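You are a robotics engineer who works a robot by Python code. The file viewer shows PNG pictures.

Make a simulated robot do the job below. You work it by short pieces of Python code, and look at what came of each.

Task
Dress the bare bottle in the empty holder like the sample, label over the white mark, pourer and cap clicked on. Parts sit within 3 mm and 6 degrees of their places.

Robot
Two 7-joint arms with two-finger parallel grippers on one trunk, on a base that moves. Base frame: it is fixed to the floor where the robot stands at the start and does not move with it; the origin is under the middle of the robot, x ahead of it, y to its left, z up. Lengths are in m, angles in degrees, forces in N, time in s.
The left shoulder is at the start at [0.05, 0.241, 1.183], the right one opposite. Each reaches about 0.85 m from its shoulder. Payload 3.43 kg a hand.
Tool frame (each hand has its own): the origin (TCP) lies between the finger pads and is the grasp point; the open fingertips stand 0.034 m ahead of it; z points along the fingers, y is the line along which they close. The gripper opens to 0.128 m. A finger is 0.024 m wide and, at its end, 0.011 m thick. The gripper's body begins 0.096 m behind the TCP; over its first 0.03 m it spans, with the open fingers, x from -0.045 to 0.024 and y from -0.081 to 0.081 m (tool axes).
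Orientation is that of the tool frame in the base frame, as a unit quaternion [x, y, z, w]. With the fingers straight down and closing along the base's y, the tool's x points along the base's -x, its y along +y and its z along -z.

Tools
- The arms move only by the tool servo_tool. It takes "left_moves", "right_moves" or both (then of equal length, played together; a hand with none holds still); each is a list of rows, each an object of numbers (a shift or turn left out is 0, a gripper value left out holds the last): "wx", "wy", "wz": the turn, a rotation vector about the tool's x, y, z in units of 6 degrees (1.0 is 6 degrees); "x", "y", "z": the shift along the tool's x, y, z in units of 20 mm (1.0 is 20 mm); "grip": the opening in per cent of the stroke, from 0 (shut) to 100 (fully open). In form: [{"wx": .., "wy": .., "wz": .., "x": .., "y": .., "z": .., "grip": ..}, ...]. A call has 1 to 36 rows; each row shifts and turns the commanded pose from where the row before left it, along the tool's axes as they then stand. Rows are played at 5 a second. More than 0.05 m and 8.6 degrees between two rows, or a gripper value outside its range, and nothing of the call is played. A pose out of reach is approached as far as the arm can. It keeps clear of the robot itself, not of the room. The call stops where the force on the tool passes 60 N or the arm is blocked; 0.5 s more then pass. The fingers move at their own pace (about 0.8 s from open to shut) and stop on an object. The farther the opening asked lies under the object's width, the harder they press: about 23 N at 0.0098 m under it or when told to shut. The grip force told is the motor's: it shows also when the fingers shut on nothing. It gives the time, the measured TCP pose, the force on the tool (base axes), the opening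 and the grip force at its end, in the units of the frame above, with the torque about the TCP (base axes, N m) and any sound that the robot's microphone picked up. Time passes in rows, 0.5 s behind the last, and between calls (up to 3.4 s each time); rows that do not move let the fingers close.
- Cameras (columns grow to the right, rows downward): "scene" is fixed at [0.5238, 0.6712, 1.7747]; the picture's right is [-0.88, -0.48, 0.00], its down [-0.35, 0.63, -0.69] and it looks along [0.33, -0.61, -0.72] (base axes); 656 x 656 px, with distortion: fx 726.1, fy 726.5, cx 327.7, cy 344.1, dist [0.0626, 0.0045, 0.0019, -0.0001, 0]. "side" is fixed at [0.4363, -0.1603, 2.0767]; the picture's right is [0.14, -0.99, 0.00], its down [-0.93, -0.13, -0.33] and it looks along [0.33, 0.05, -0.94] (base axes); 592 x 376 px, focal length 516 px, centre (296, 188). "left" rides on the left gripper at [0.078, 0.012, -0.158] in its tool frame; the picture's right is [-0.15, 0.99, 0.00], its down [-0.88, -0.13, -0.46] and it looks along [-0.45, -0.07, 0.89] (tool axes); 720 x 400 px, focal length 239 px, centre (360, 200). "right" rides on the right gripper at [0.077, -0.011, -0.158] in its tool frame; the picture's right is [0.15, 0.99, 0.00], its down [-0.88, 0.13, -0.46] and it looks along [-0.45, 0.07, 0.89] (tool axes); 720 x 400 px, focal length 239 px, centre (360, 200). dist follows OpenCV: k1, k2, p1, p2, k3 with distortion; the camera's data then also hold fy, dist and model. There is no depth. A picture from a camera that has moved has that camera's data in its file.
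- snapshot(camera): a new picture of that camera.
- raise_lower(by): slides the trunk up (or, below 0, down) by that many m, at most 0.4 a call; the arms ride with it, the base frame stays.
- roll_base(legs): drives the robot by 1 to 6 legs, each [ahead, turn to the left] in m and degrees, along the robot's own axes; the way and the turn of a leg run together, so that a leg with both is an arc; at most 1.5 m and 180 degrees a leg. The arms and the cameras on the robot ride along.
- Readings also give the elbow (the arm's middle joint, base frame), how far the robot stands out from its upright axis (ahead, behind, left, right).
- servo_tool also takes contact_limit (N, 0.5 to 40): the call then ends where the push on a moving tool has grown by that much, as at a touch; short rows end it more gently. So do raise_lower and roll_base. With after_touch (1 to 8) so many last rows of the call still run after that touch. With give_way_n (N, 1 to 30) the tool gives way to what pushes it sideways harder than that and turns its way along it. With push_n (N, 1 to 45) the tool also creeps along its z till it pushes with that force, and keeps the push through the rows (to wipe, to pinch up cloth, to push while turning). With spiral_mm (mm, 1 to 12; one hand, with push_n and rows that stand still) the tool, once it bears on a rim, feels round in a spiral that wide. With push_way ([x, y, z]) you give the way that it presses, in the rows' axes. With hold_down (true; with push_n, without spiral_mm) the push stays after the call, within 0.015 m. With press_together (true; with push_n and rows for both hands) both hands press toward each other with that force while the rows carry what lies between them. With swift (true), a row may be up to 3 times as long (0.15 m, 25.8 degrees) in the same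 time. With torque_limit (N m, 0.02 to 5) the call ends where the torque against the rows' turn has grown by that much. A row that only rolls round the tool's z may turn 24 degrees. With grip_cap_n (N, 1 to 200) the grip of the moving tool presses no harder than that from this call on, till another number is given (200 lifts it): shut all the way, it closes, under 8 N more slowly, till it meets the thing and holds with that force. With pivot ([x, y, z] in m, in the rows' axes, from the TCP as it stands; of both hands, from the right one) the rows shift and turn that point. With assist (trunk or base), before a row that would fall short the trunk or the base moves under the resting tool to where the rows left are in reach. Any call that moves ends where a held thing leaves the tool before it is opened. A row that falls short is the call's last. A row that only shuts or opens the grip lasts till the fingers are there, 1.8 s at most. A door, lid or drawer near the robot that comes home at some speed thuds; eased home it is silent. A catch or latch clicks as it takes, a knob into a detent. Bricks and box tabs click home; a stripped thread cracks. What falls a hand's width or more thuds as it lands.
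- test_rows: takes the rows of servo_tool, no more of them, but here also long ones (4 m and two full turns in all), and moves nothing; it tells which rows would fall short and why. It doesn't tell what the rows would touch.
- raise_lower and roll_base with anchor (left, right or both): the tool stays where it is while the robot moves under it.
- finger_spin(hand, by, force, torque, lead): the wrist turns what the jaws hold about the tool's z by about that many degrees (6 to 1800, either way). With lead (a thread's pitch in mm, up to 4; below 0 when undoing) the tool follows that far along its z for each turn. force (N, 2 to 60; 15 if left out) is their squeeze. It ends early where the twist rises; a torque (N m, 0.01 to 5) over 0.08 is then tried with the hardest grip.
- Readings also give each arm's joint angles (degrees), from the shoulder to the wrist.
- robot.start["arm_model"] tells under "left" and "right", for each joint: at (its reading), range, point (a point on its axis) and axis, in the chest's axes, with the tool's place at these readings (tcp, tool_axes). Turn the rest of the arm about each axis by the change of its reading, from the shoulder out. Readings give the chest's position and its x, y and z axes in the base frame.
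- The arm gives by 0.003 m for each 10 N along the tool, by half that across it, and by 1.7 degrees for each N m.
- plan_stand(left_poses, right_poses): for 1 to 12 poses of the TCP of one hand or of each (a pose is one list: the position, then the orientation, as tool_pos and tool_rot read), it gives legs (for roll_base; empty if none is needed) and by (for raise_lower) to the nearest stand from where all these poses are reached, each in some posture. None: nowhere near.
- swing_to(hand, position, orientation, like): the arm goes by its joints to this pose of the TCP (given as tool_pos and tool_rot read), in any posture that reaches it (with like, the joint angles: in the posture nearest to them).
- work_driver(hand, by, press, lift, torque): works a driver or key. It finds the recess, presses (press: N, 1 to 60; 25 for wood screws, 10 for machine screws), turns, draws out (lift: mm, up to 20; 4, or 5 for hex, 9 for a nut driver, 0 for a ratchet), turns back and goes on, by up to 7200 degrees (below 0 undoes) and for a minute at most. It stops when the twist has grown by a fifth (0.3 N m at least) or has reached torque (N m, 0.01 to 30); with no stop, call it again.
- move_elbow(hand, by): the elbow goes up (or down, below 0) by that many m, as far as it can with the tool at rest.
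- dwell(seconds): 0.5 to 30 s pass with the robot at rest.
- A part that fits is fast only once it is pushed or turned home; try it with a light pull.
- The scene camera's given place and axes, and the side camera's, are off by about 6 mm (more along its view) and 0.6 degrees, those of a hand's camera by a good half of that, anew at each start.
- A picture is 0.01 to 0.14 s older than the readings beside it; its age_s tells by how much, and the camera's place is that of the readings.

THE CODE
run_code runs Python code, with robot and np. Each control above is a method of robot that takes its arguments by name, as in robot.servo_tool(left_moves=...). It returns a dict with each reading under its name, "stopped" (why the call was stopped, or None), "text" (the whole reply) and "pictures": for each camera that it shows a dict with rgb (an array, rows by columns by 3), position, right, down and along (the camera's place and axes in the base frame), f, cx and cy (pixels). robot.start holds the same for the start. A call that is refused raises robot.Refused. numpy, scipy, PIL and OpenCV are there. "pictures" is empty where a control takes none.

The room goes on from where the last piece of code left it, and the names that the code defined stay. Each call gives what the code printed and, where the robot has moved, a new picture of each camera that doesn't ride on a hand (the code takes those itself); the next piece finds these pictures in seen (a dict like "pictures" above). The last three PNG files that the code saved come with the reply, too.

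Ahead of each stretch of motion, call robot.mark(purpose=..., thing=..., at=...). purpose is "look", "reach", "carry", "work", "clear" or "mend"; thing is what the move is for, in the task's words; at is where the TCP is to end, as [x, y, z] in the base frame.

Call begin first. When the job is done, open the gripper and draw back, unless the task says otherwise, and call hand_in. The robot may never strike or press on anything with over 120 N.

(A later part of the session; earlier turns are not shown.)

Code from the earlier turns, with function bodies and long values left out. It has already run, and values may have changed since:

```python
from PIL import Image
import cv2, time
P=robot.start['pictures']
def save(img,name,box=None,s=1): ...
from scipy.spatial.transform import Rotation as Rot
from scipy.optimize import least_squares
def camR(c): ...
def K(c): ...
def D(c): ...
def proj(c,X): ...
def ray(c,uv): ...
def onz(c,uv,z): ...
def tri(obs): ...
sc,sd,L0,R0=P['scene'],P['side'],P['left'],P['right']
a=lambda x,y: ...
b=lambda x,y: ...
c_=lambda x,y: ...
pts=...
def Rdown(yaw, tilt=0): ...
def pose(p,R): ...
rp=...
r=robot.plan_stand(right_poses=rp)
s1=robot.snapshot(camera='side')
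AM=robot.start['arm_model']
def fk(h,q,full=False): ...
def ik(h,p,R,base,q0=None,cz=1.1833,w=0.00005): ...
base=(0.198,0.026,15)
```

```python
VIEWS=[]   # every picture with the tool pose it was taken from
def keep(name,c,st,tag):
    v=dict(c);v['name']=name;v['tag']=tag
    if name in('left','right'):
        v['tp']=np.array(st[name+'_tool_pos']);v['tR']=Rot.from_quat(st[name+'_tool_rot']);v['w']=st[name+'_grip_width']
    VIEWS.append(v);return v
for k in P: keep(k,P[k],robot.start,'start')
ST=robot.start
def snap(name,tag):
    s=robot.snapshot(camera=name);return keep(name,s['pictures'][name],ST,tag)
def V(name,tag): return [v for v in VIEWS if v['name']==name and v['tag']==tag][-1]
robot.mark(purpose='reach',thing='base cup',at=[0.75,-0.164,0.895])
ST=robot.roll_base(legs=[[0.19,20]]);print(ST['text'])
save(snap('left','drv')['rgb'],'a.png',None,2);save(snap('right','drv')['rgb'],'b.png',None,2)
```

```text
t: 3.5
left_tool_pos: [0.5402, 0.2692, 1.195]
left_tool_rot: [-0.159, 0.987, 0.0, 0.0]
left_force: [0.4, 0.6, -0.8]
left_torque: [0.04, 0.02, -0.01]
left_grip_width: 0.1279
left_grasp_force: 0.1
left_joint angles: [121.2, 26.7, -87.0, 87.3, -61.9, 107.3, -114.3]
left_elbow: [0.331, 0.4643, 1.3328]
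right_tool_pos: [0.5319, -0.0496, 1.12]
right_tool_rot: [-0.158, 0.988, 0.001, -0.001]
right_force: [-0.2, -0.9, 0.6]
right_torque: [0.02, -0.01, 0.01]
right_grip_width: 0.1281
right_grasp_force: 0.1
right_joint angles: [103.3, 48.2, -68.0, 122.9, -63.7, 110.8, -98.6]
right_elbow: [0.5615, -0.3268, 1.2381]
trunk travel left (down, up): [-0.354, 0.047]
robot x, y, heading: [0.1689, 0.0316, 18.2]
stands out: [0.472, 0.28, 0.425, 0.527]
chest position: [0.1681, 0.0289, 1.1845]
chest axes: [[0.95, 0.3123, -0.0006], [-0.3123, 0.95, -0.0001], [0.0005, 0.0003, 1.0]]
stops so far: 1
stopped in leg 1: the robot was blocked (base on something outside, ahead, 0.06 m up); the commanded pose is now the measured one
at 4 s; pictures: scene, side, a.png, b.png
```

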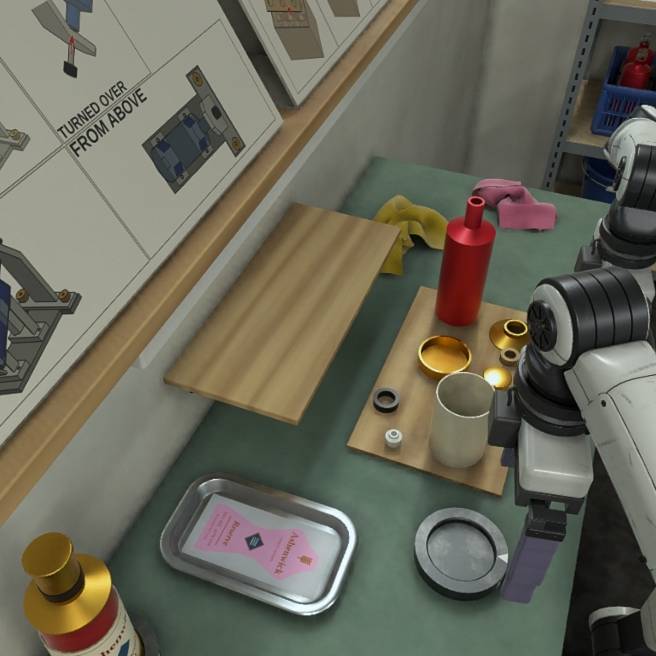

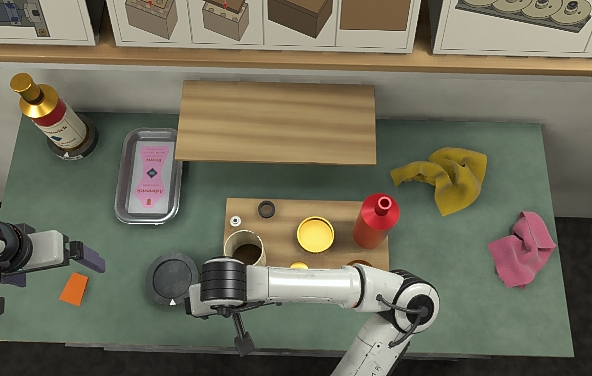

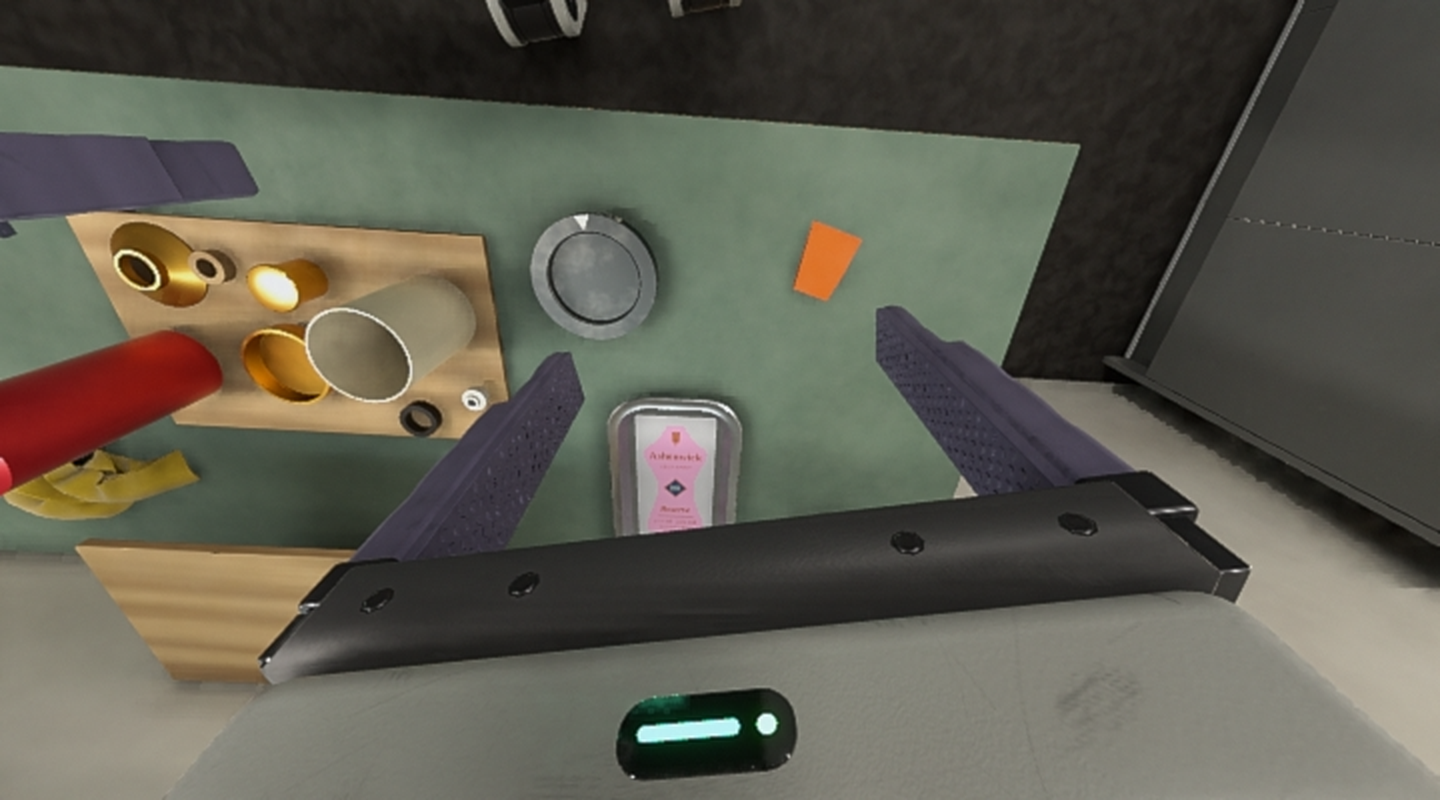

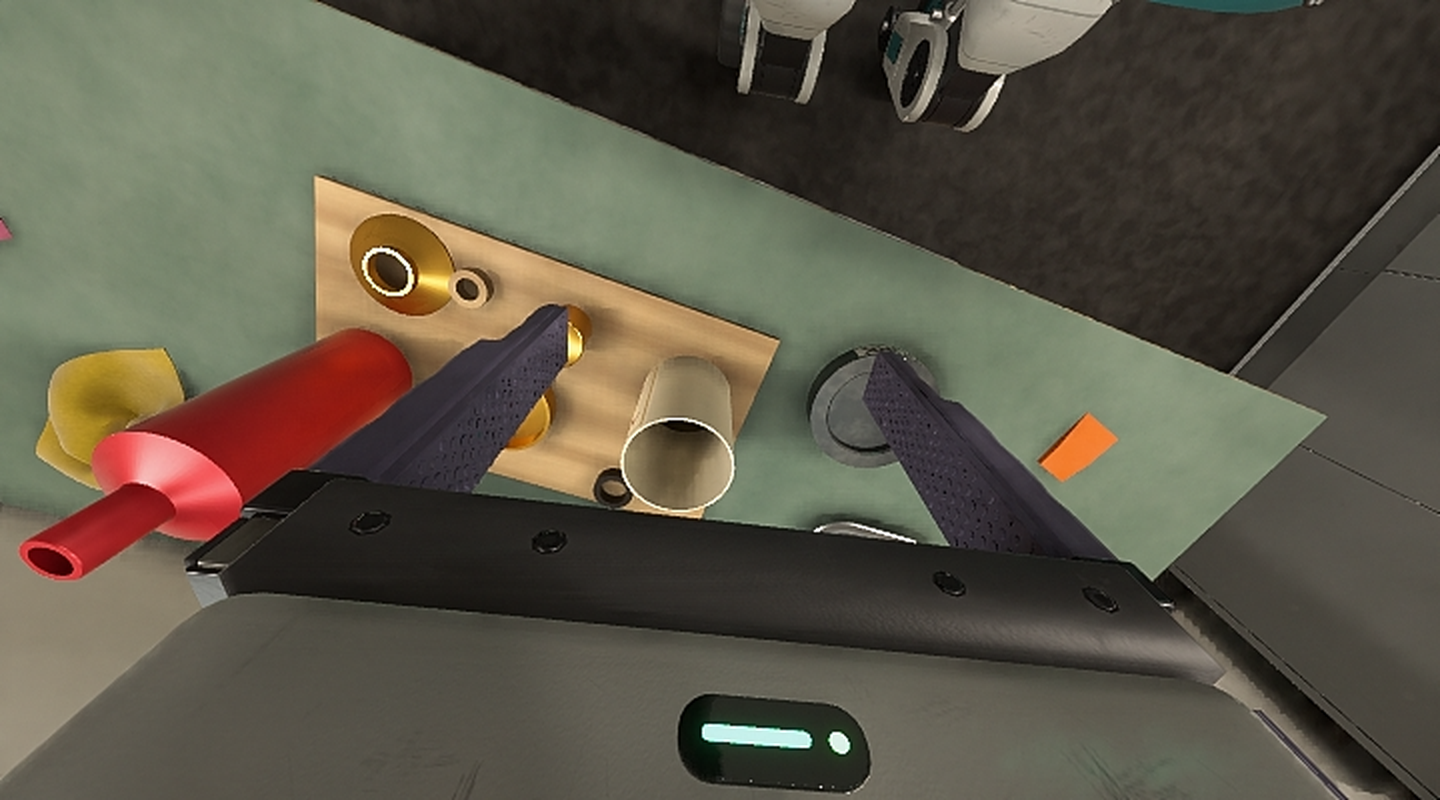

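```python
for k in('scene','side'): keep(k,seen[k],ST,'drv')
for k,box in(('scene',(340,190,480,400)),('side',(0,60,560,220))):
    g=lambda v:cv2.cvtColor(v['rgb'],cv2.COLOR_RGB2GRAY)[box[1]:box[3],box[0]:box[2]].astype(np.float32)
    print(k,cv2.phaseCorrelate(g(V(k,'start')),g(V(k,'drv'))))
for v in VIEWS:
    if 'tp' in v:
        print(v['name'],v['tag'],v['tR'].inv().apply(v['position']-v['tp']),v['tR'].inv().apply(v['along']),v['tR'].inv().apply(v['right']))
BASE=(0.1681,0.0289,18.2)
for n,p,y in [('cup',[0.75,-0.164,0.895],-30),('hold',[0.596,0.153,0.895],15),('bot',[0.776,-0.291,1.13],-10),('hold hi',[0.596,0.153,1.15],15),('sleeve',[0.667,-0.015,0.99],30),('sleeve hi',[0.596,0.153,1.26],-93),('cone',[0.665,-0.28,0.905],7),('ring',[0.7975,-0.036,0.89],7),('pourer',[0.754,0.03,0.9],7)]:
        q,e=ik('right',p,Rdown(y),BASE);print(n,y,q.round(0),round(e,4))
save(V('right','drv')['rgb'],'a.png',(0,80,260,300),5)
save(V('left','drv')['rgb'],'b.png',(20,90,350,240),5)
save(V('right','drv')['rgb'],'c.png',(280,150,480,270),7)
```

```text
scene ((-0.04851672889098779, -0.08012369367796168), 0.9445200580260391)
side ((0.0025668506874012564, 0.02020946599867557), 0.9944914142290752)
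right start [ 0.0788 -0.0115 -0.1573] [-0.4504  0.0664  0.8903] [0.1471 0.9891 0.0007]
left start [ 0.0779  0.0119 -0.1573] [-0.454  -0.0668  0.8885] [-0.1451  0.9894  0.0001]
left drv [ 0.0805  0.0116 -0.1586] [-0.4507 -0.0661  0.8903] [-0.1457  0.9893 -0.0003]
right drv [ 0.0779 -0.0102 -0.1582] [-0.4519  0.0652  0.8897] [0.1452 0.9893 0.0012]
cup -30 [  81.   59.  -86.   89.  -95.   86. -102.] 0.0
hold 15 [  83.   15.  -91.   90.  -97.   87. -101.] 0.0
bot -10 [ 115.   62.  -93.   68.  -86.  112. -145.] 0.0001
hold hi 15 [ 108.   11.  -77.   78.  -75.  109. -104.] 0.0001
sleeve 30 [  90.   44.  -82.  102.  -89.   98. -133.] 0.0
sleeve hi -93 [128.   5. -89.  58. -58. 112.  -8.] 0.0001
cone 7 [  81.   85.  -88.  109.  -93.   83. -145.] 0.0001
ring 7 [  83.   35.  -89.   67.  -94.   85. -136.] 0.0001
pourer 7 [  84.   29.  -89.   74.  -94.   87. -125.] 0.0001
at 4 s; pictures: a.png, b.png, c.png
```

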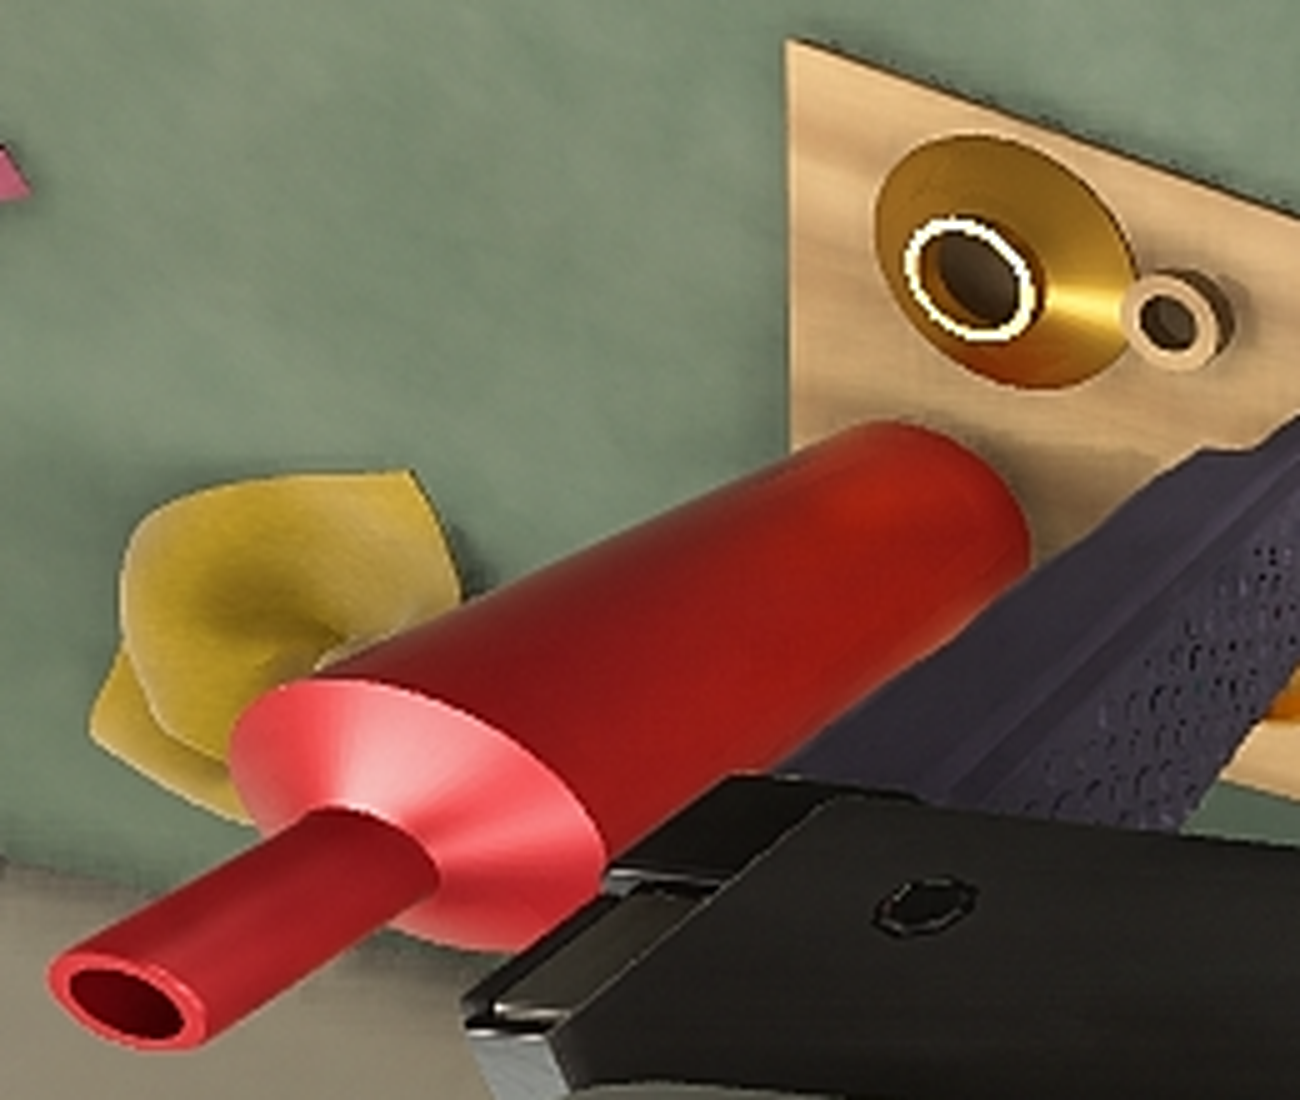

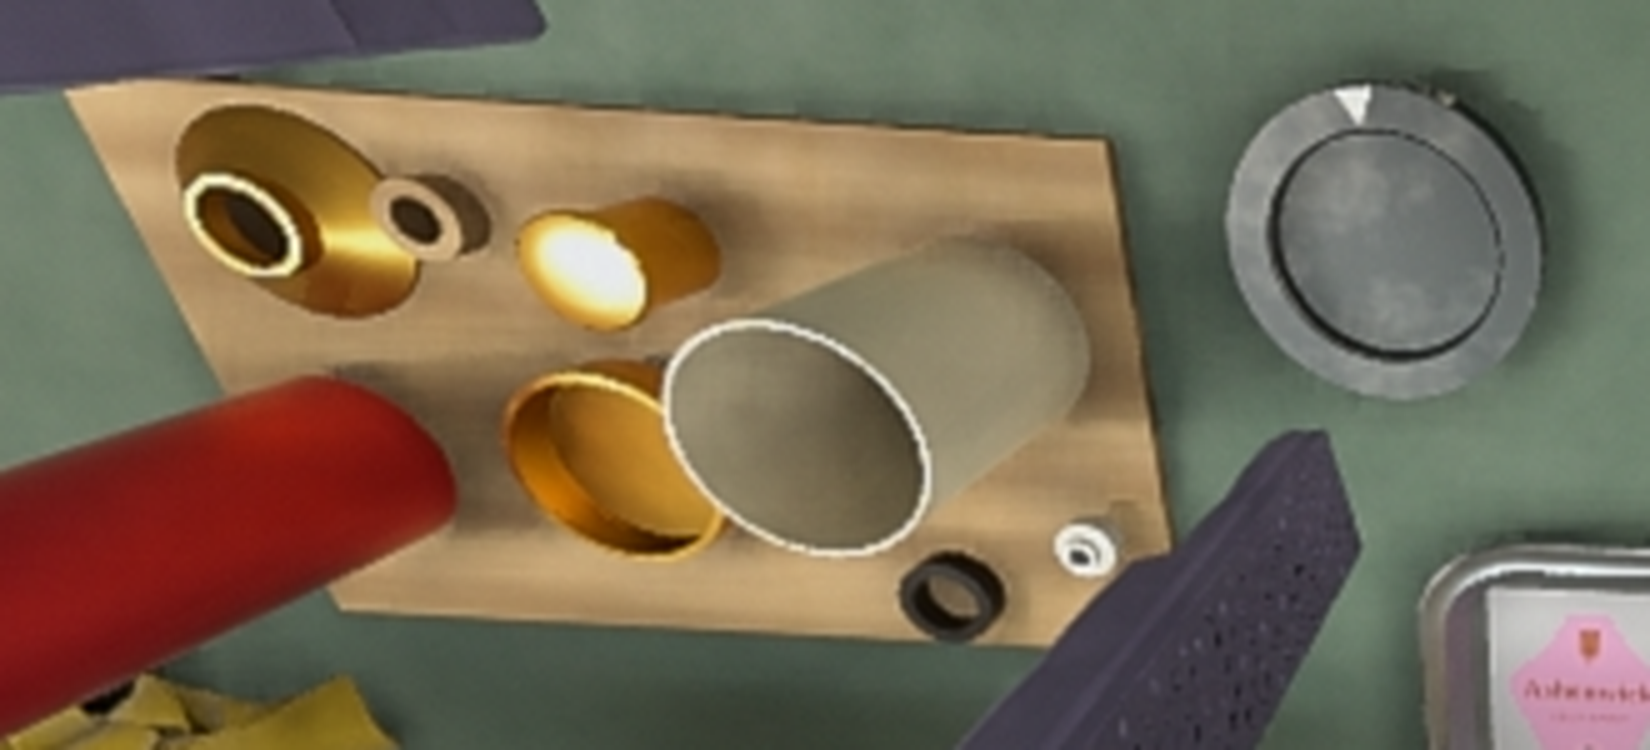

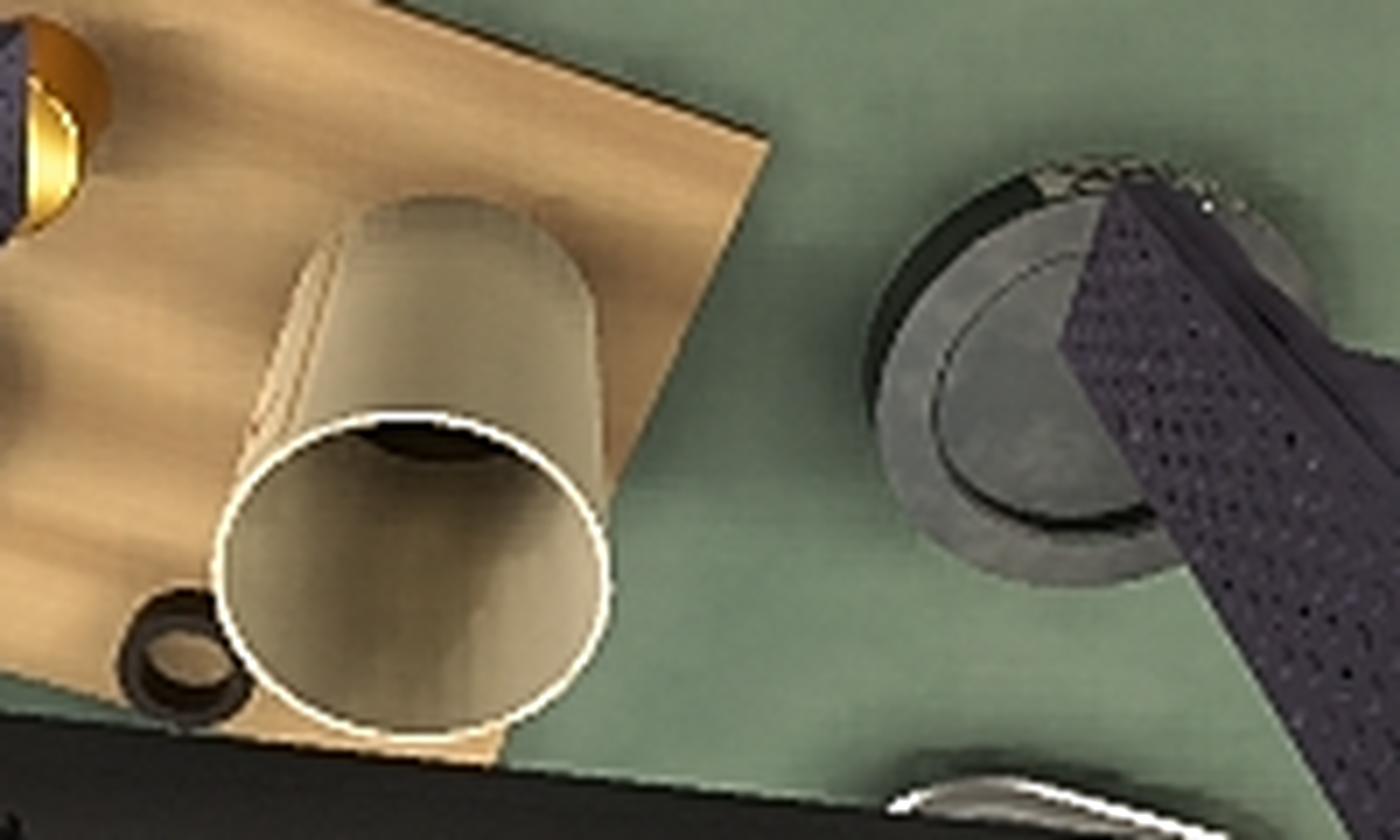

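```python
PAR={};PRI={}
def addp(n,v,s=None):
    PAR[n]=np.atleast_1d(np.array(v,float)).copy()
    if s is not None: PRI[n]=(PAR[n].copy(),np.broadcast_to(np.array(s,float),PAR[n].shape).copy())
    elif n in PRI: del PRI[n]
rad=np.radians
def mountR(sg):
    al=np.array([-0.4518,0.0662*sg,0.8897]);ri=np.array([0.1455*sg,0.9893,0.0003]);M=np.array([ri,np.cross(al,ri),al]);u,s,vt=np.linalg.svd(M);return u@vt
MOUNT={'right':(np.array([0.0774,-0.0112,-0.158]),mountR(1)),'left':(np.array([0.0783,0.0117,-0.158]),mountR(-1))}
for k in('scene','side'): addp('c_'+k,np.zeros(6),[.007]*3+[rad(.6)]*3)
for k in('left','right'): addp('c_'+k,np.zeros(6),[.0035]*3+[rad(.35)]*3)
def vid(v): return 'v_'+v['name']+'_'+v['tag']
def tool0(v):
    # mean of the two readings of the tool pose (TCP reading, and camera's place)
    if 't0' not in v:
        mp,mR=MOUNT[v['name']];R2=Rot.from_matrix(camR(v).T@mR);R=Rot.concatenate([R2,v['tR']]).mean()
        v['t0']=((v['position']-R.apply(mp)+v['tp'])/2,R.as_matrix())
    return v['t0']
rv=lambda x:cv2.Rodrigues(np.array(x,float))[0]
def toolpose(v):
    p,R=tool0(v)
    if vid(v) not in PAR: addp(vid(v),np.zeros(6),[.0005]*3+[rad(.07)]*3)
    d=PAR[vid(v)];return p+d[:3],rv(d[3:])@R
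def cam(v):
    d=PAR['c_'+v['name']];c={k:v[k] for k in('f','cx','cy','fy','dist') if k in v}
    if v['name'] in MOUNT:
        p,R=toolpose(v);mp,mR=MOUNT[v['name']];pos=p+R@(mp+d[:3]);M=(R@rv(d[3:])@mR.T).T
    else:
        v0=P[v['name']];pos=v0['position']+d[:3];M=(rv(d[3:])@camR(v0).T).T
    c.update(position=pos,right=M[0],down=M[1],along=M[2]);return c
OBS={}  # key -> (list of parameter names, residual function)
def vdeps(v):
    cam(v);return ['c_'+v['name']]+([vid(v)] if v['name'] in MOUNT else [])
def obs_pt(v,n,uv,s=0.4):
    uv=np.array(uv,float);OBS[(vid(v),n)]=(vdeps(v)+[n],lambda:(proj(cam(v),PAR[n])[0]-uv)/s)
def solve(free=None,it=6,keys=None):
    ks=[k for k in OBS if keys is None or k in keys]
    names=[n for n in PAR if (free is None or n in free)]
    ks=[k for k in ks if any(d in names for d in OBS[k][0])]
    names=[n for n in names if any(n in OBS[k][0] for k in ks)]
    off={};N=0
    for n in names: off[n]=N;N+=len(PAR[n])
    for _ in range(it):
        H=np.eye(N)*1e-2;g=np.zeros(N)
        for k in ks:
            deps,f=OBS[k];r=f();idx=[];J=[]
            for n in dict.fromkeys(deps):
                if n not in off: continue
                for i in range(len(PAR[n])):
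                    PAR[n][i]+=1e-6;J.append((f()-r)/1e-6);PAR[n][i]-=1e-6;idx.append(off[n]+i)
            J=np.array(J).T;w=1/(1+(r/getattr(f,'c',2.0))**2)
            H[np.ix_(idx,idx)]+=J.T@(J*w[:,None]);g[idx]+=J.T@(w*r)
        for n in names:
            if n in PRI:
                m,s=PRI[n];i=np.arange(off[n],off[n]+len(m));H[i,i]+=1/s**2;g[i]+=(PAR[n]-m)/s**2
        dx=-np.linalg.solve(H,g)
        for n in names: PAR[n]+=dx[off[n]:off[n]+len(PAR[n])]
    C=np.sqrt(np.diag(np.linalg.inv(H)));return {n:C[off[n]:off[n]+len(PAR[n])] for n in names}
vsc,vsd,vL0,vR0,vL1,vR1=V('scene','start'),V('side','start'),V('left','start'),V('right','start'),V('left','drv'),V('right','drv')
ra=lambda x,y:(x/5,80+y/5);lb=lambda x,y:(20+x/5,90+y/5);rc=lambda x,y:(280+x/7,150+y/7)
m={id(sc):vsc,id(sd):vsd,id(L0):vL0}
ext={'bd_nr':[(vR1,ra(786,41))],'bd_nl':[(vR1,rc(770,143)),(vL1,lb(1106,141))],'bottle_top':[(vR1,ra(127,1001))],
'cone_top':[(vR1,ra(971,278)),(vL1,lb(243,225))],'cork':[(vR1,ra(1168,322)),(vL1,lb(416,218))],'cup':[(vL1,lb(620,466))],
'cap':[(vL1,lb(583,270))],'sleeve':[(vR1,rc(412,570)),(vL1,lb(801,434))],'ring':[(vR1,rc(184,663)),(vL1,lb(947,600))],'pourer':[(vL1,lb(1080,556))],
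'holder':[(vL1,lb(1385,243))],'diamond':[(vL1,(676/2,488/2))],'shelf_nr':[(vL1,(76/2,547/2))]}
pts['holder']=pts['holder'][1:]
allp={k:[(m[id(c)],uv) for c,uv in o]+ext.get(k,[]) for k,o in pts.items()}
allp['bd_fr']=[(vsc,a(366,424)),(vL1,lb(340,608))]
allp['tb_nl']=[(vL0,(1226/2,131/2)),(vR0,(1430/2,437/2)),(vL1,(1079/2,145/2)),(vR1,(1326/2,416/2))]
allp['tb_nr']=[(vL0,(28/2,449/2)),(vR0,(95/2,404/2)),(vsd,(573,356))]
for k,o in allp.items():
    addp('p_'+k,tri([(cam(v),uv) for v,uv in o])[0])
    for v,uv in o: obs_pt(v,'p_'+k,uv,1.0 if k[:2] in('sh','tb') else 0.4)
S=solve()
for n in PAR: print(n,PAR[n],S[n])
print({k:f().round(1) for k,(d,f) in OBS.items() if np.abs(f()).max()>1.5})
```

```text
c_scene [-0.0013 -0.0031 -0.0044 -0.0035 -0.0018 -0.0119] [0.004  0.0039 0.0038 0.0035 0.0038 0.0036]
c_side [-0.0036 -0.0059  0.0006  0.0036 -0.0036 -0.0024] [0.0046 0.0046 0.0043 0.004  0.0041 0.0036]
c_left [-0.0002 -0.0006 -0.0012 -0.0006 -0.0057 -0.0001] [0.0023 0.0022 0.0025 0.0032 0.0036 0.0033]
c_right [-0.0035  0.0017  0.0003 -0.0046  0.001  -0.0011] [0.0024 0.0026 0.0024 0.0037 0.0038 0.0034]
v_left_start [ 0.0001 -0.0001  0.0002 -0.0002 -0.0005  0.0002] [0.0005 0.0005 0.0005 0.0011 0.0012 0.0011]
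v_right_drv [ 0.0002  0.0001 -0.0001 -0.     -0.      0.0001] [0.0005 0.0005 0.0005 0.0011 0.0012 0.0011]
p_bd_nr [ 0.6185 -0.3563  0.8624] [0.0035 0.0042 0.0042]
v_left_drv [-0.0001  0.0001 -0.0002  0.0001  0.0003 -0.0002] [0.0005 0.0005 0.0005 0.0011 0.0012 0.0011]
p_bd_nl [0.5741 0.0382 0.8617] [0.0028 0.0027 0.0036]
p_bd_fl [0.8104 0.0638 0.8618] [0.0036 0.0031 0.0039]
p_bottle_top [ 0.7683 -0.2939  1.1031] [0.0035 0.0036 0.003 ]
p_cone_top [ 0.6583 -0.2815  0.8846] [0.0034 0.0038 0.0038]
p_cork [ 0.6482 -0.2244  0.8756] [0.0033 0.0035 0.0038]
p_cup [ 0.7434 -0.1663  0.8806] [0.0035 0.0035 0.0038]
p_cap [ 0.6463 -0.1398  0.9043] [0.0031 0.0033 0.0036]
p_sleeve [ 0.6624 -0.016   0.9787] [0.0029 0.0028 0.0031]
p_ring [ 0.7924 -0.0399  0.8742] [0.0036 0.0032 0.0037]
p_pourer [0.7491 0.0288 0.8878] [0.0033 0.003  0.0036]
p_holder [0.5927 0.1512 0.8733] [0.0029 0.0025 0.0041]
p_samplecap [0.9187 0.4886 1.1307] [0.004  0.0031 0.0037]
p_diamond [0.8512 0.2659 0.8561] [0.0038 0.0029 0.0041]
p_shelf_nl [0.8348 0.1639 1.0202] [0.0037 0.0032 0.0042]
p_shelf_nr [ 0.8853 -0.2777  1.022 ] [0.0043 0.0044 0.0039]
p_shelf_fl [1.0331 0.1875 1.0195] [0.0048 0.0036 0.0045]
p_bd_fr [ 0.8522 -0.3277  0.8648] [0.0046 0.006  0.0056]
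v_right_start [-0.0001 -0.      0.0001  0.0002  0.0001 -0.0001] [0.0005 0.0005 0.0005 0.0011 0.0012 0.0011]
p_tb_nl [0.3989 0.5817 0.853 ] [0.0027 0.0046 0.006 ]
p_tb_nr [ 0.5502 -0.7736  0.8573] [0.0045 0.007  0.0054]
{('v_left_start', 'p_bd_nl'): array([-0.2, -1.8]), ('v_left_start', 'p_sleeve'): array([-0.7,  4.9]), ('v_scene_start', 'p_ring'): array([0.5, 2.3])}
at 4 s; pictures: none, as the robot has not moved
```

```python
from scipy.ndimage import map_coordinates, gaussian_filter
addp('zb',0.862)
# shapes: circle -> (height over the part's bottom, radius, kind)
SH={'holder':{'bot':(0,.0615,'e'),'top':(.020,.0615,'e'),'in':(.020,.045,'e'),'floor':(.012,.045,'e')},
'cup':{'bot':(0,.044,'e'),'top':(.020,.044,'e'),'in':(.020,.0395,'e'),'floor':(.003,.0395,'e')},
'bottle':{'bot':(0,.0385,'e'),'sh':(.176,.0385,'e'),'n0':(.194,.013,'e'),'top':(.241,.013,'e'),'in':(.241,.0095,'e')},
'cone':{'bot':(0,.041,'e'),'c0':(.017,.018,'e'),'top':(.023,.018,'n'),'mid':(.023,.0165,'r')},
'ring':{'bot':(0,.0205,'e'),'top':(.012,.0205,'e'),'in':(.012,.0145,'e')},
'cork':{'bot':(0,.0165,'e'),'top':(.014,.0165,'e'),'in':(.014,.009,'e')},
'cap':{'bot':(0,.0185,'e'),'u':(.037,.0185,'n'),'top':(.041,.0225,'e')},
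'sleeve':{'bot':(0,.042,'e'),'top':(.116,.042,'n'),'mid':(.116,.041,'r')},
'pourer':{'bot':(0,.009,'e'),'u':(.018,.009,'n'),'top':(.020,.013,'e'),'in':(.026,.004,'e')}}
for o,cs in SH.items():
    for n,(h,r,k) in cs.items(): addp(f'k_{o}_{n}',[h,r],[1e-5 if n=='bot' else .004,.003])
kk=lambda o,n:PAR[f'k_{o}_{n}']
for o,p in dict(cup='cup',bottle='bottle_top',cone='cone_top',ring='ring',cork='cork',cap='cap',sleeve='sleeve',pourer='pourer').items(): addp('o_'+o,PAR['p_'+p][:2])
addp('o_holder',PAR['p_holder']-[0,0,.02])
# an instance: (shape, parameter name); 2 numbers = on the board, 3 = free and upright, 't_..' 5 numbers = in the right hand's tool frame
def ipose(inst,v=None):
    o,n=inst;p=PAR[n]
    if n.startswith('t_'):
        tp,tR=toolpose(v.get('hand',v));return tp+tR@p[:3],tR@rv([p[3],p[4],0])@np.diag([-1,1,-1.])
    if len(p)==5: return p[:3],rv([p[3],p[4],0])
    return (np.r_[p,PAR['zb']] if len(p)==2 else p),np.eye(3)
def ideps(inst,v): return [inst[1]]+(['zb'] if len(PAR[inst[1]])==2 else [])+([vid(v.get('hand',v))] if inst[1].startswith('t_') else [])
def cpts(inst,n,th,v=None):
    p,R=ipose(inst,v);h,r=kk(inst[0],n);return p+np.c_[r*np.cos(th),r*np.sin(th),h+0*th]@R.T
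def inside(inst,X,v,e=.0006):
    o=inst[0];p,R=ipose(inst,v);Y=(X-p)@R;r=np.hypot(Y[...,0],Y[...,1]);z=Y[...,2];k=lambda n:kk(o,n)
    if o in('holder','cup'): return (z>e)&(z<k('top')[0]-e)&(r<k('top')[1]-e)&((r>k('in')[1]+e)|(z<k('floor')[0]-e))
    if o in('ring','cork'): return (z>e)&(z<k('top')[0]-e)&(r<k('top')[1]-e)&(r>k('in')[1]+e)
    if o=='sleeve': return (z>e)&(z<k('mid')[0]-e)&(r<k('bot')[1]-e)&(r>k('bot')[1]-.004)
    ns={'bottle':['bot','sh','n0','top'],'cone':['bot','c0','top'],'cap':['bot','u','top'],'pourer':['bot','u','top']}[o]
    A=np.array([k(n) for n in ns]);return (z>e)&(z<A[-1,0]-e)&(r<np.interp(z,A[:,0],A[:,1])-e)
def gmask(v):
    im=v['rgb'].astype(float);m=np.zeros(im.shape[:2],np.uint8)
    if v['name'] in MOUNT:
        poly=np.array([(0,400),(0,385),(100,305),(90,275),(120,250),(150,232),(190,240),(565,278),(592,300),(616,335),(720,400)]);
        if v['name']=='left': poly=np.c_[720-poly[:,0],poly[:,1]]
        cv2.fillPoly(m,[poly.astype(np.int32)],1)
    s=gaussian_filter(im,(1,1,0));pur=((s[...,2]>s[...,1]*1.12)&(s[...,0]>s[...,1]*0.98)&(s[...,2]>s[...,0]*0.97)&(s[...,2]>25)).astype(np.uint8)
    pur=cv2.morphologyEx(cv2.morphologyEx(pur,cv2.MORPH_OPEN,np.ones((3,3))),cv2.MORPH_CLOSE,np.ones((5,5)))
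    for pl in v.get('polys',[]): cv2.fillPoly(m,[np.array(pl,np.int32)],1)
    return cv2.dilate(m|pur,np.ones((7,7)))>0
def visible(v,X,insts):
    c=cam(v);d=c['position']-X;d/=np.linalg.norm(d,axis=1)[:,None]
    Z=X[:,None]+d[:,None]*np.arange(.002,.35,.001)[None,:,None];ok=np.ones(len(X),bool)
    dist=np.linalg.norm(c['position']-X,axis=1);val=np.arange(.002,.35,.001)[None]<dist[:,None]
    for i in insts: ok&=~(inside(i,Z,v)&val).any(1)
    uv=proj(c,X);H,W=v['rgb'].shape[:2];ok&=(uv[:,0]>3)&(uv[:,0]<W-3)&(uv[:,1]>3)&(uv[:,1]<H-3)&((X-c['position'])@c['along']>0.02)
    if 'gm' not in v: v['gm']=gmask(v)
    ok[ok]&=~v['gm'][uv[ok,1].astype(int),uv[ok,0].astype(int)]
    return ok
def findedge(v,uv,nr,kind,w,thr=7):
    if 'spl' not in v:
        from scipy.ndimage import spline_filter
        v['spl']=[spline_filter(gaussian_filter(v['rgb'][...,i].astype(float),0.5)) for i in range(3)]
    t=np.arange(-w-.5,w+.51,.1);Q=uv[:,None]+nr[:,None]*t[None,:,None]-.5
    I=np.stack([map_coordinates(s,[Q[...,1],Q[...,0]],prefilter=False,mode='nearest') for s in v['spl']],-1)
    G=np.linalg.norm(np.gradient(I,.1,axis=1),axis=2) if kind=='e' else (1 if kind=='r' else -1)*-np.gradient(np.gradient(I.mean(2),.1,axis=1),.1,axis=1)
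    pk=np.zeros_like(G,bool);pk[:,2:-2]=(G[:,2:-2]>G[:,1:-3])&(G[:,2:-2]>=G[:,3:-1])
    Sx=np.where(pk,G*np.exp(-.5*(t/w)**2),0);j=Sx.argmax(1);g=Sx.max(1)
    return uv+nr*t[j][:,None],(g>thr)&(np.abs(t[j])<=w),g
def obs_circle(v,inst,n,w=2,arc=None):
    kind=SH[inst[0]][n][2];key=(vid(v),inst[1],n);OBS.pop(key,None);v.setdefault('ed',{}).pop(key,None)
    if kind=='n': return
    c=cam(v);th=np.linspace(0,2*np.pi,37);X=cpts(inst,n,th,v)
    if ((X-c['position'])@c['along']).min()<.03: return
    L=np.linalg.norm(np.diff(proj(c,X),axis=0),axis=1).sum();th=np.linspace(0,2*np.pi,int(np.clip(L/2,12,120)),endpoint=False)
    X=cpts(inst,n,th,v);ok=visible(v,X,v['insts'])
    if arc is not None: ok&=arc(proj(c,X))
    if ok.sum()<4: return
    th=th[ok];uv=proj(c,X[ok]);tg=proj(c,cpts(inst,n,th+1e-3,v))-uv;tg/=np.linalg.norm(tg,axis=1)[:,None];nr=np.c_[tg[:,1],-tg[:,0]]
    e,ok,g=findedge(v,uv,nr,kind,w)
    if ok.sum()<4: return
    th,e,nr,s=th[ok],e[ok],nr[ok],np.hypot(.4,5/g[ok])
    f=lambda:((proj(cam(v),cpts(inst,n,th,v))-e)*nr).sum(1)/s
    f.c=0.8;OBS[key]=(vdeps(v)+ideps(inst,v)+[f'k_{inst[0]}_{n}'],f);v['ed'][key]=e
def collect(v,w=2,only=None):
    for inst in v['insts']:
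        if only and inst[0] not in only: continue
        for n in SH[inst[0]]:
            if (inst[0],n) not in v.get('skip',()): obs_circle(v,inst,n,w)
def overlay(v,name,box=None,s=4,edges=True,extra=None):
    H,W=v['rgb'].shape[:2];box=box or (0,0,W,H);im=np.array(Image.fromarray(v['rgb']).crop(box).resize((int((box[2]-box[0])*s),int((box[3]-box[1])*s)),Image.BICUBIC))
    T=lambda uv:np.round((uv-box[:2])*s-.5).astype(int)
    for inst in v['insts']:
        for n in SH[inst[0]]:
            X=cpts(inst,n,np.linspace(0,2*np.pi,int(40+2500*kk(inst[0],n)[1])),v);ok=visible(v,X,v['insts'])
            for q in T(proj(cam(v),X[ok])) if ok.any() else []: cv2.circle(im,tuple(map(int,q)),1,(0,255,255),-1)
    if edges:
        for e in v.get('ed',{}).values():
            for q in T(e): cv2.circle(im,tuple(map(int,q)),1,(255,0,255),-1)
    if extra is not None:
        for q in T(proj(cam(v),extra)): cv2.circle(im,tuple(map(int,q)),2,(0,255,0),-1)
    if name: Image.fromarray(im).save(name)
    return im
NOW={o:(o,'o_'+o) for o in SH}
VS=[vsc,vsd,vL0,vL1,vR1]
for v in VS: v['insts']=list(NOW.values())
def tips(v):
    p,R=toolpose(v);return np.array([p+R@[x,s*v['w']/2,z] for x in(-.012,.012) for s in(-1,1) for z in (.034,.02,0,-.03,-.06)])
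overlay(vsc,'a.png',(340,180,560,610),3.5);overlay(vL1,'b.png',(20,90,500,270),3.5,extra=tips(vL1));overlay(vR1,'c.png',(0,80,500,300),3.5,extra=tips(vR1))
```

```text
at 4 s; pictures: a.png, b.png, c.png
```

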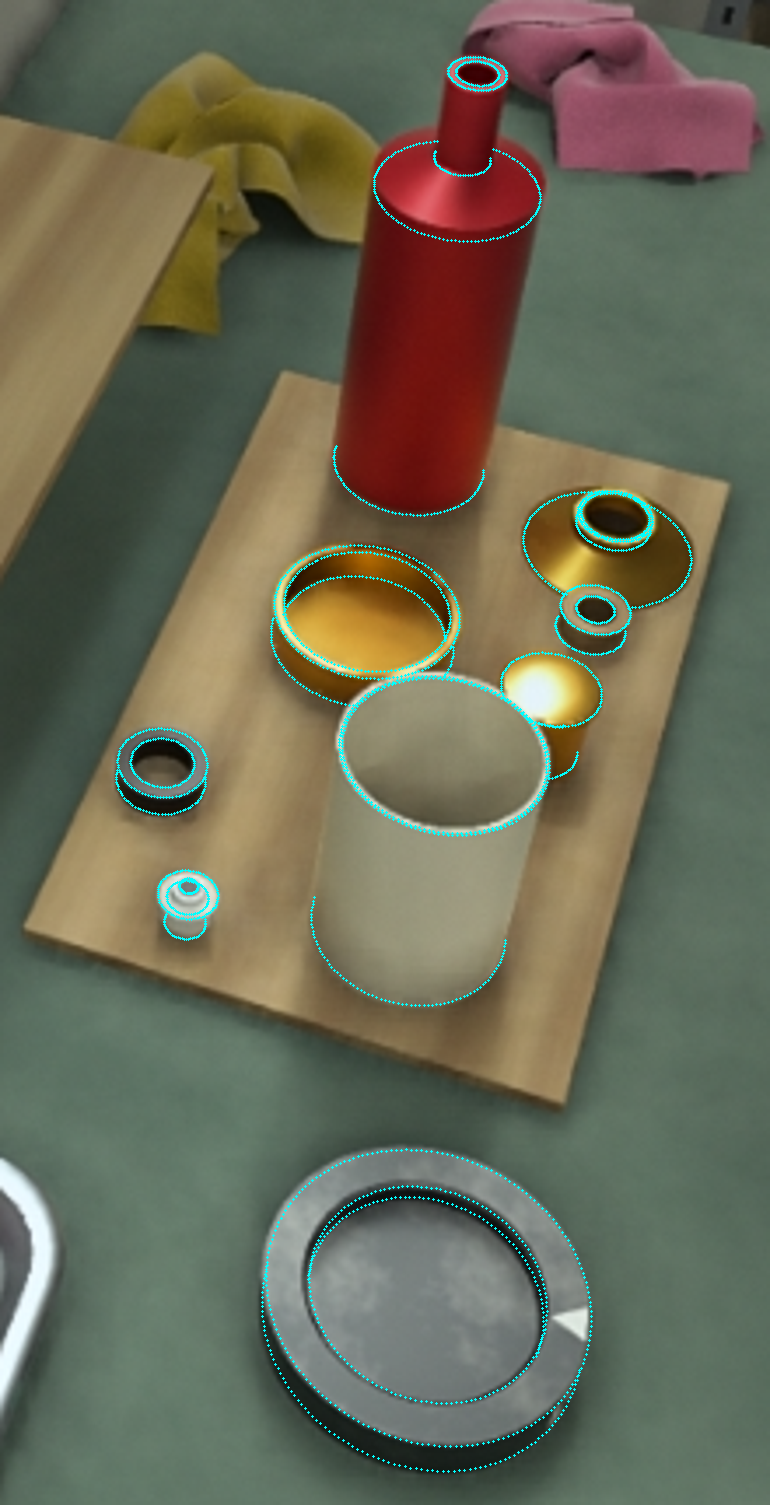

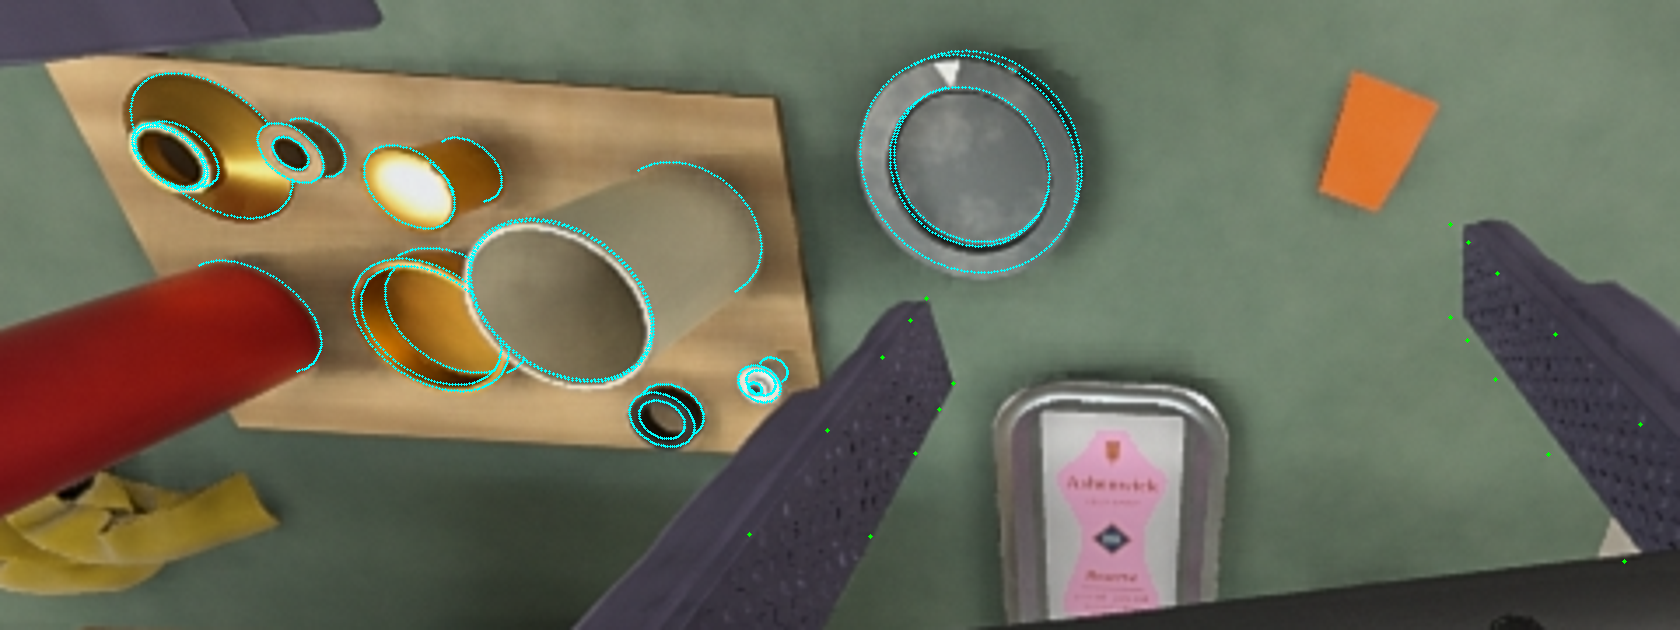

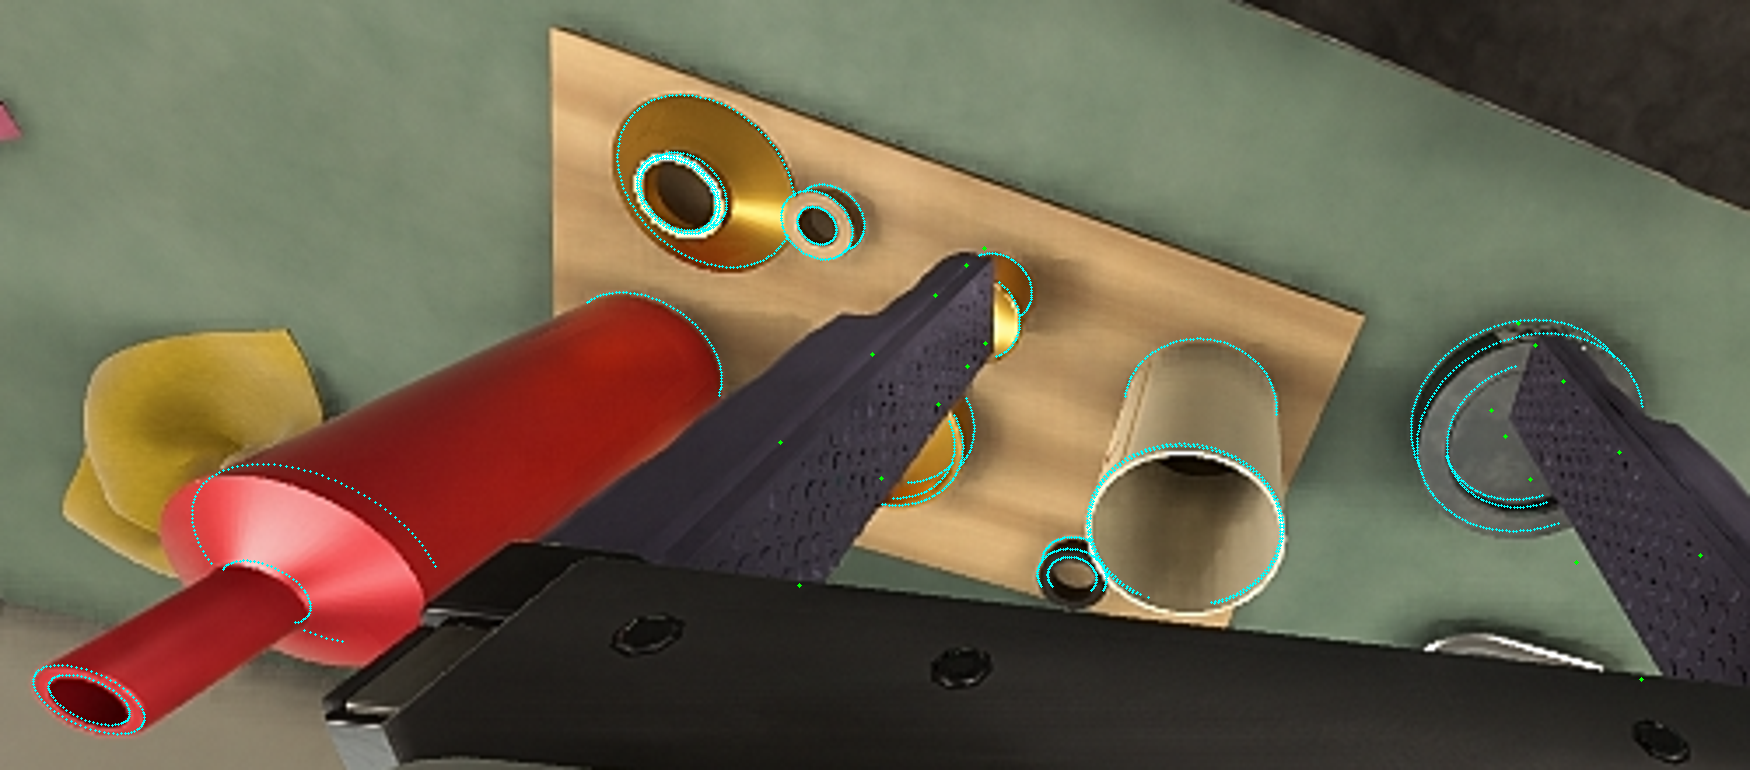

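```python
def setk(o,n,h,r): addp(f'k_{o}_{n}',[h,r],[1e-5 if n=='bot' else .004,.003])
setk('bottle','sh',.183,.039)
for v in VS: collect(v,3)
for k in list(OBS):
    if k[1] in ['p_'+x for x in('bottle_top','cone_top','cork','cup','cap','sleeve','ring','pourer','holder')]: del OBS[k]
for n in('nr','nl','fl','fr'): OBS['zb',n]=(['zb','p_bd_'+n],(lambda n:lambda:(PAR['p_bd_'+n][2]-PAR['zb'])/.0002)(n))
solve()
for w in(2,1.5,1.2):
    for v in VS: collect(v,w)
    S=solve()
def report(pre=('c_','k_','o_','zb')):
    for n in PAR:
        if n.startswith(pre) and n in S: print(n,(PAR[n]*1000).round(1),(S[n]*1000).round(1))
report()
overlay(vsc,'a.png',(340,180,560,610),3.5);overlay(vR1,'b.png',(0,80,500,300),3.5)
ims=[np.array(Image.fromarray(v['rgb']).crop(bx).resize((800,800),Image.BICUBIC)) for v in(vR0,vL1) for bx in((260,145 if v is vR0 else 168,300,185 if v is vR0 else 208),(420,168 if v is vR0 else 145,460,208 if v is vR0 else 185))]
Image.fromarray(np.vstack([np.hstack(ims[:2]),np.hstack(ims[2:])])).resize((1200,1200)).save('c.png')
```

```text
c_scene [ -0.4  -7.9  -1.9   1.4   2.2 -10. ] [2.3 2.3 2.6 0.8 0.7 2.9]
c_side [-5.  -1.9  1.5  1.3 -3.7 -2.4] [2.5 2.6 3.2 1.  1.  2.9]
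c_left [ 1.3 -1.1 -1.2 -4.6 -3.  -1.4] [1.8 1.8 2.3 1.2 1.2 3. ]
c_right [-3.9  1.6  1.  -7.4  6.2 -2.2] [2.1 2.3 2.3 1.3 1.4 3. ]
zb [861.7] [3.1]
k_holder_bot [-0.  61.2] [0.  0.3]
k_holder_top [24.3 61.7] [0.4 0.2]
k_holder_in [23.5 46.5] [0.4 0.2]
k_holder_floor [11.4 45.1] [0.5 0.2]
k_cup_bot [-0.  42.7] [0.  0.2]
k_cup_top [19.6 42.3] [0.2 0.2]
k_cup_in [19.6 42.3] [0.2 0.2]
k_cup_floor [-0.1 42.7] [0.2 0.2]
k_bottle_bot [ 0. 39.] [0.  0.2]
k_bottle_sh [182.4  39.7] [0.7 0.2]
k_bottle_n0 [195.   14.2] [0.7 0.1]
k_bottle_top [239.2  13. ] [0.9 0.1]
k_bottle_in [239.4   9.2] [0.9 0.1]
k_cone_bot [ 0.  42.7] [0.  0.2]
k_cone_c0 [21.6 19.6] [0.2 0.1]
k_cone_mid [21.9 17.6] [0.2 0.1]
k_ring_bot [-0.  20.7] [0.  0.2]
k_ring_top [12.9 20.9] [0.3 0.1]
k_ring_in [12.9 14.3] [0.3 0.1]
k_cork_bot [-0.  16.1] [0.  0.2]
k_cork_top [13. 16.] [0.3 0.1]
k_cork_in [13.1  9.3] [0.3 0.1]
k_cap_bot [-0.  19.7] [0.  0.2]
k_cap_top [42.7 21.5] [0.4 0.1]
k_sleeve_bot [ 0.  42.3] [0.  0.2]
k_sleeve_mid [119.6  41.3] [0.5 0.2]
k_pourer_bot [0.  7.9] [0.  0.3]
k_pourer_top [19.6 12.9] [0.4 0.1]
k_pourer_in [25.9  4.2] [0.5 0.2]
o_cup [ 741.  -163.7] [2.8 2.8]
o_bottle [ 767.6 -292.5] [3.1 3.1]
o_cone [ 657.3 -280.3] [2.8 2.9]
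o_ring [790.6 -37.9] [2.8 2.6]
o_cork [ 646.4 -222.9] [2.7 2.8]
o_cap [ 644.4 -137.8] [2.6 2.6]
o_sleeve [661.7 -14.4] [2.4 2.3]
o_pourer [747.2  30.1] [2.6 2.4]
o_holder [592.1 152.8 852.7] [2.1 2.  3.1]
at 4 s; pictures: a.png, b.png, c.png
```

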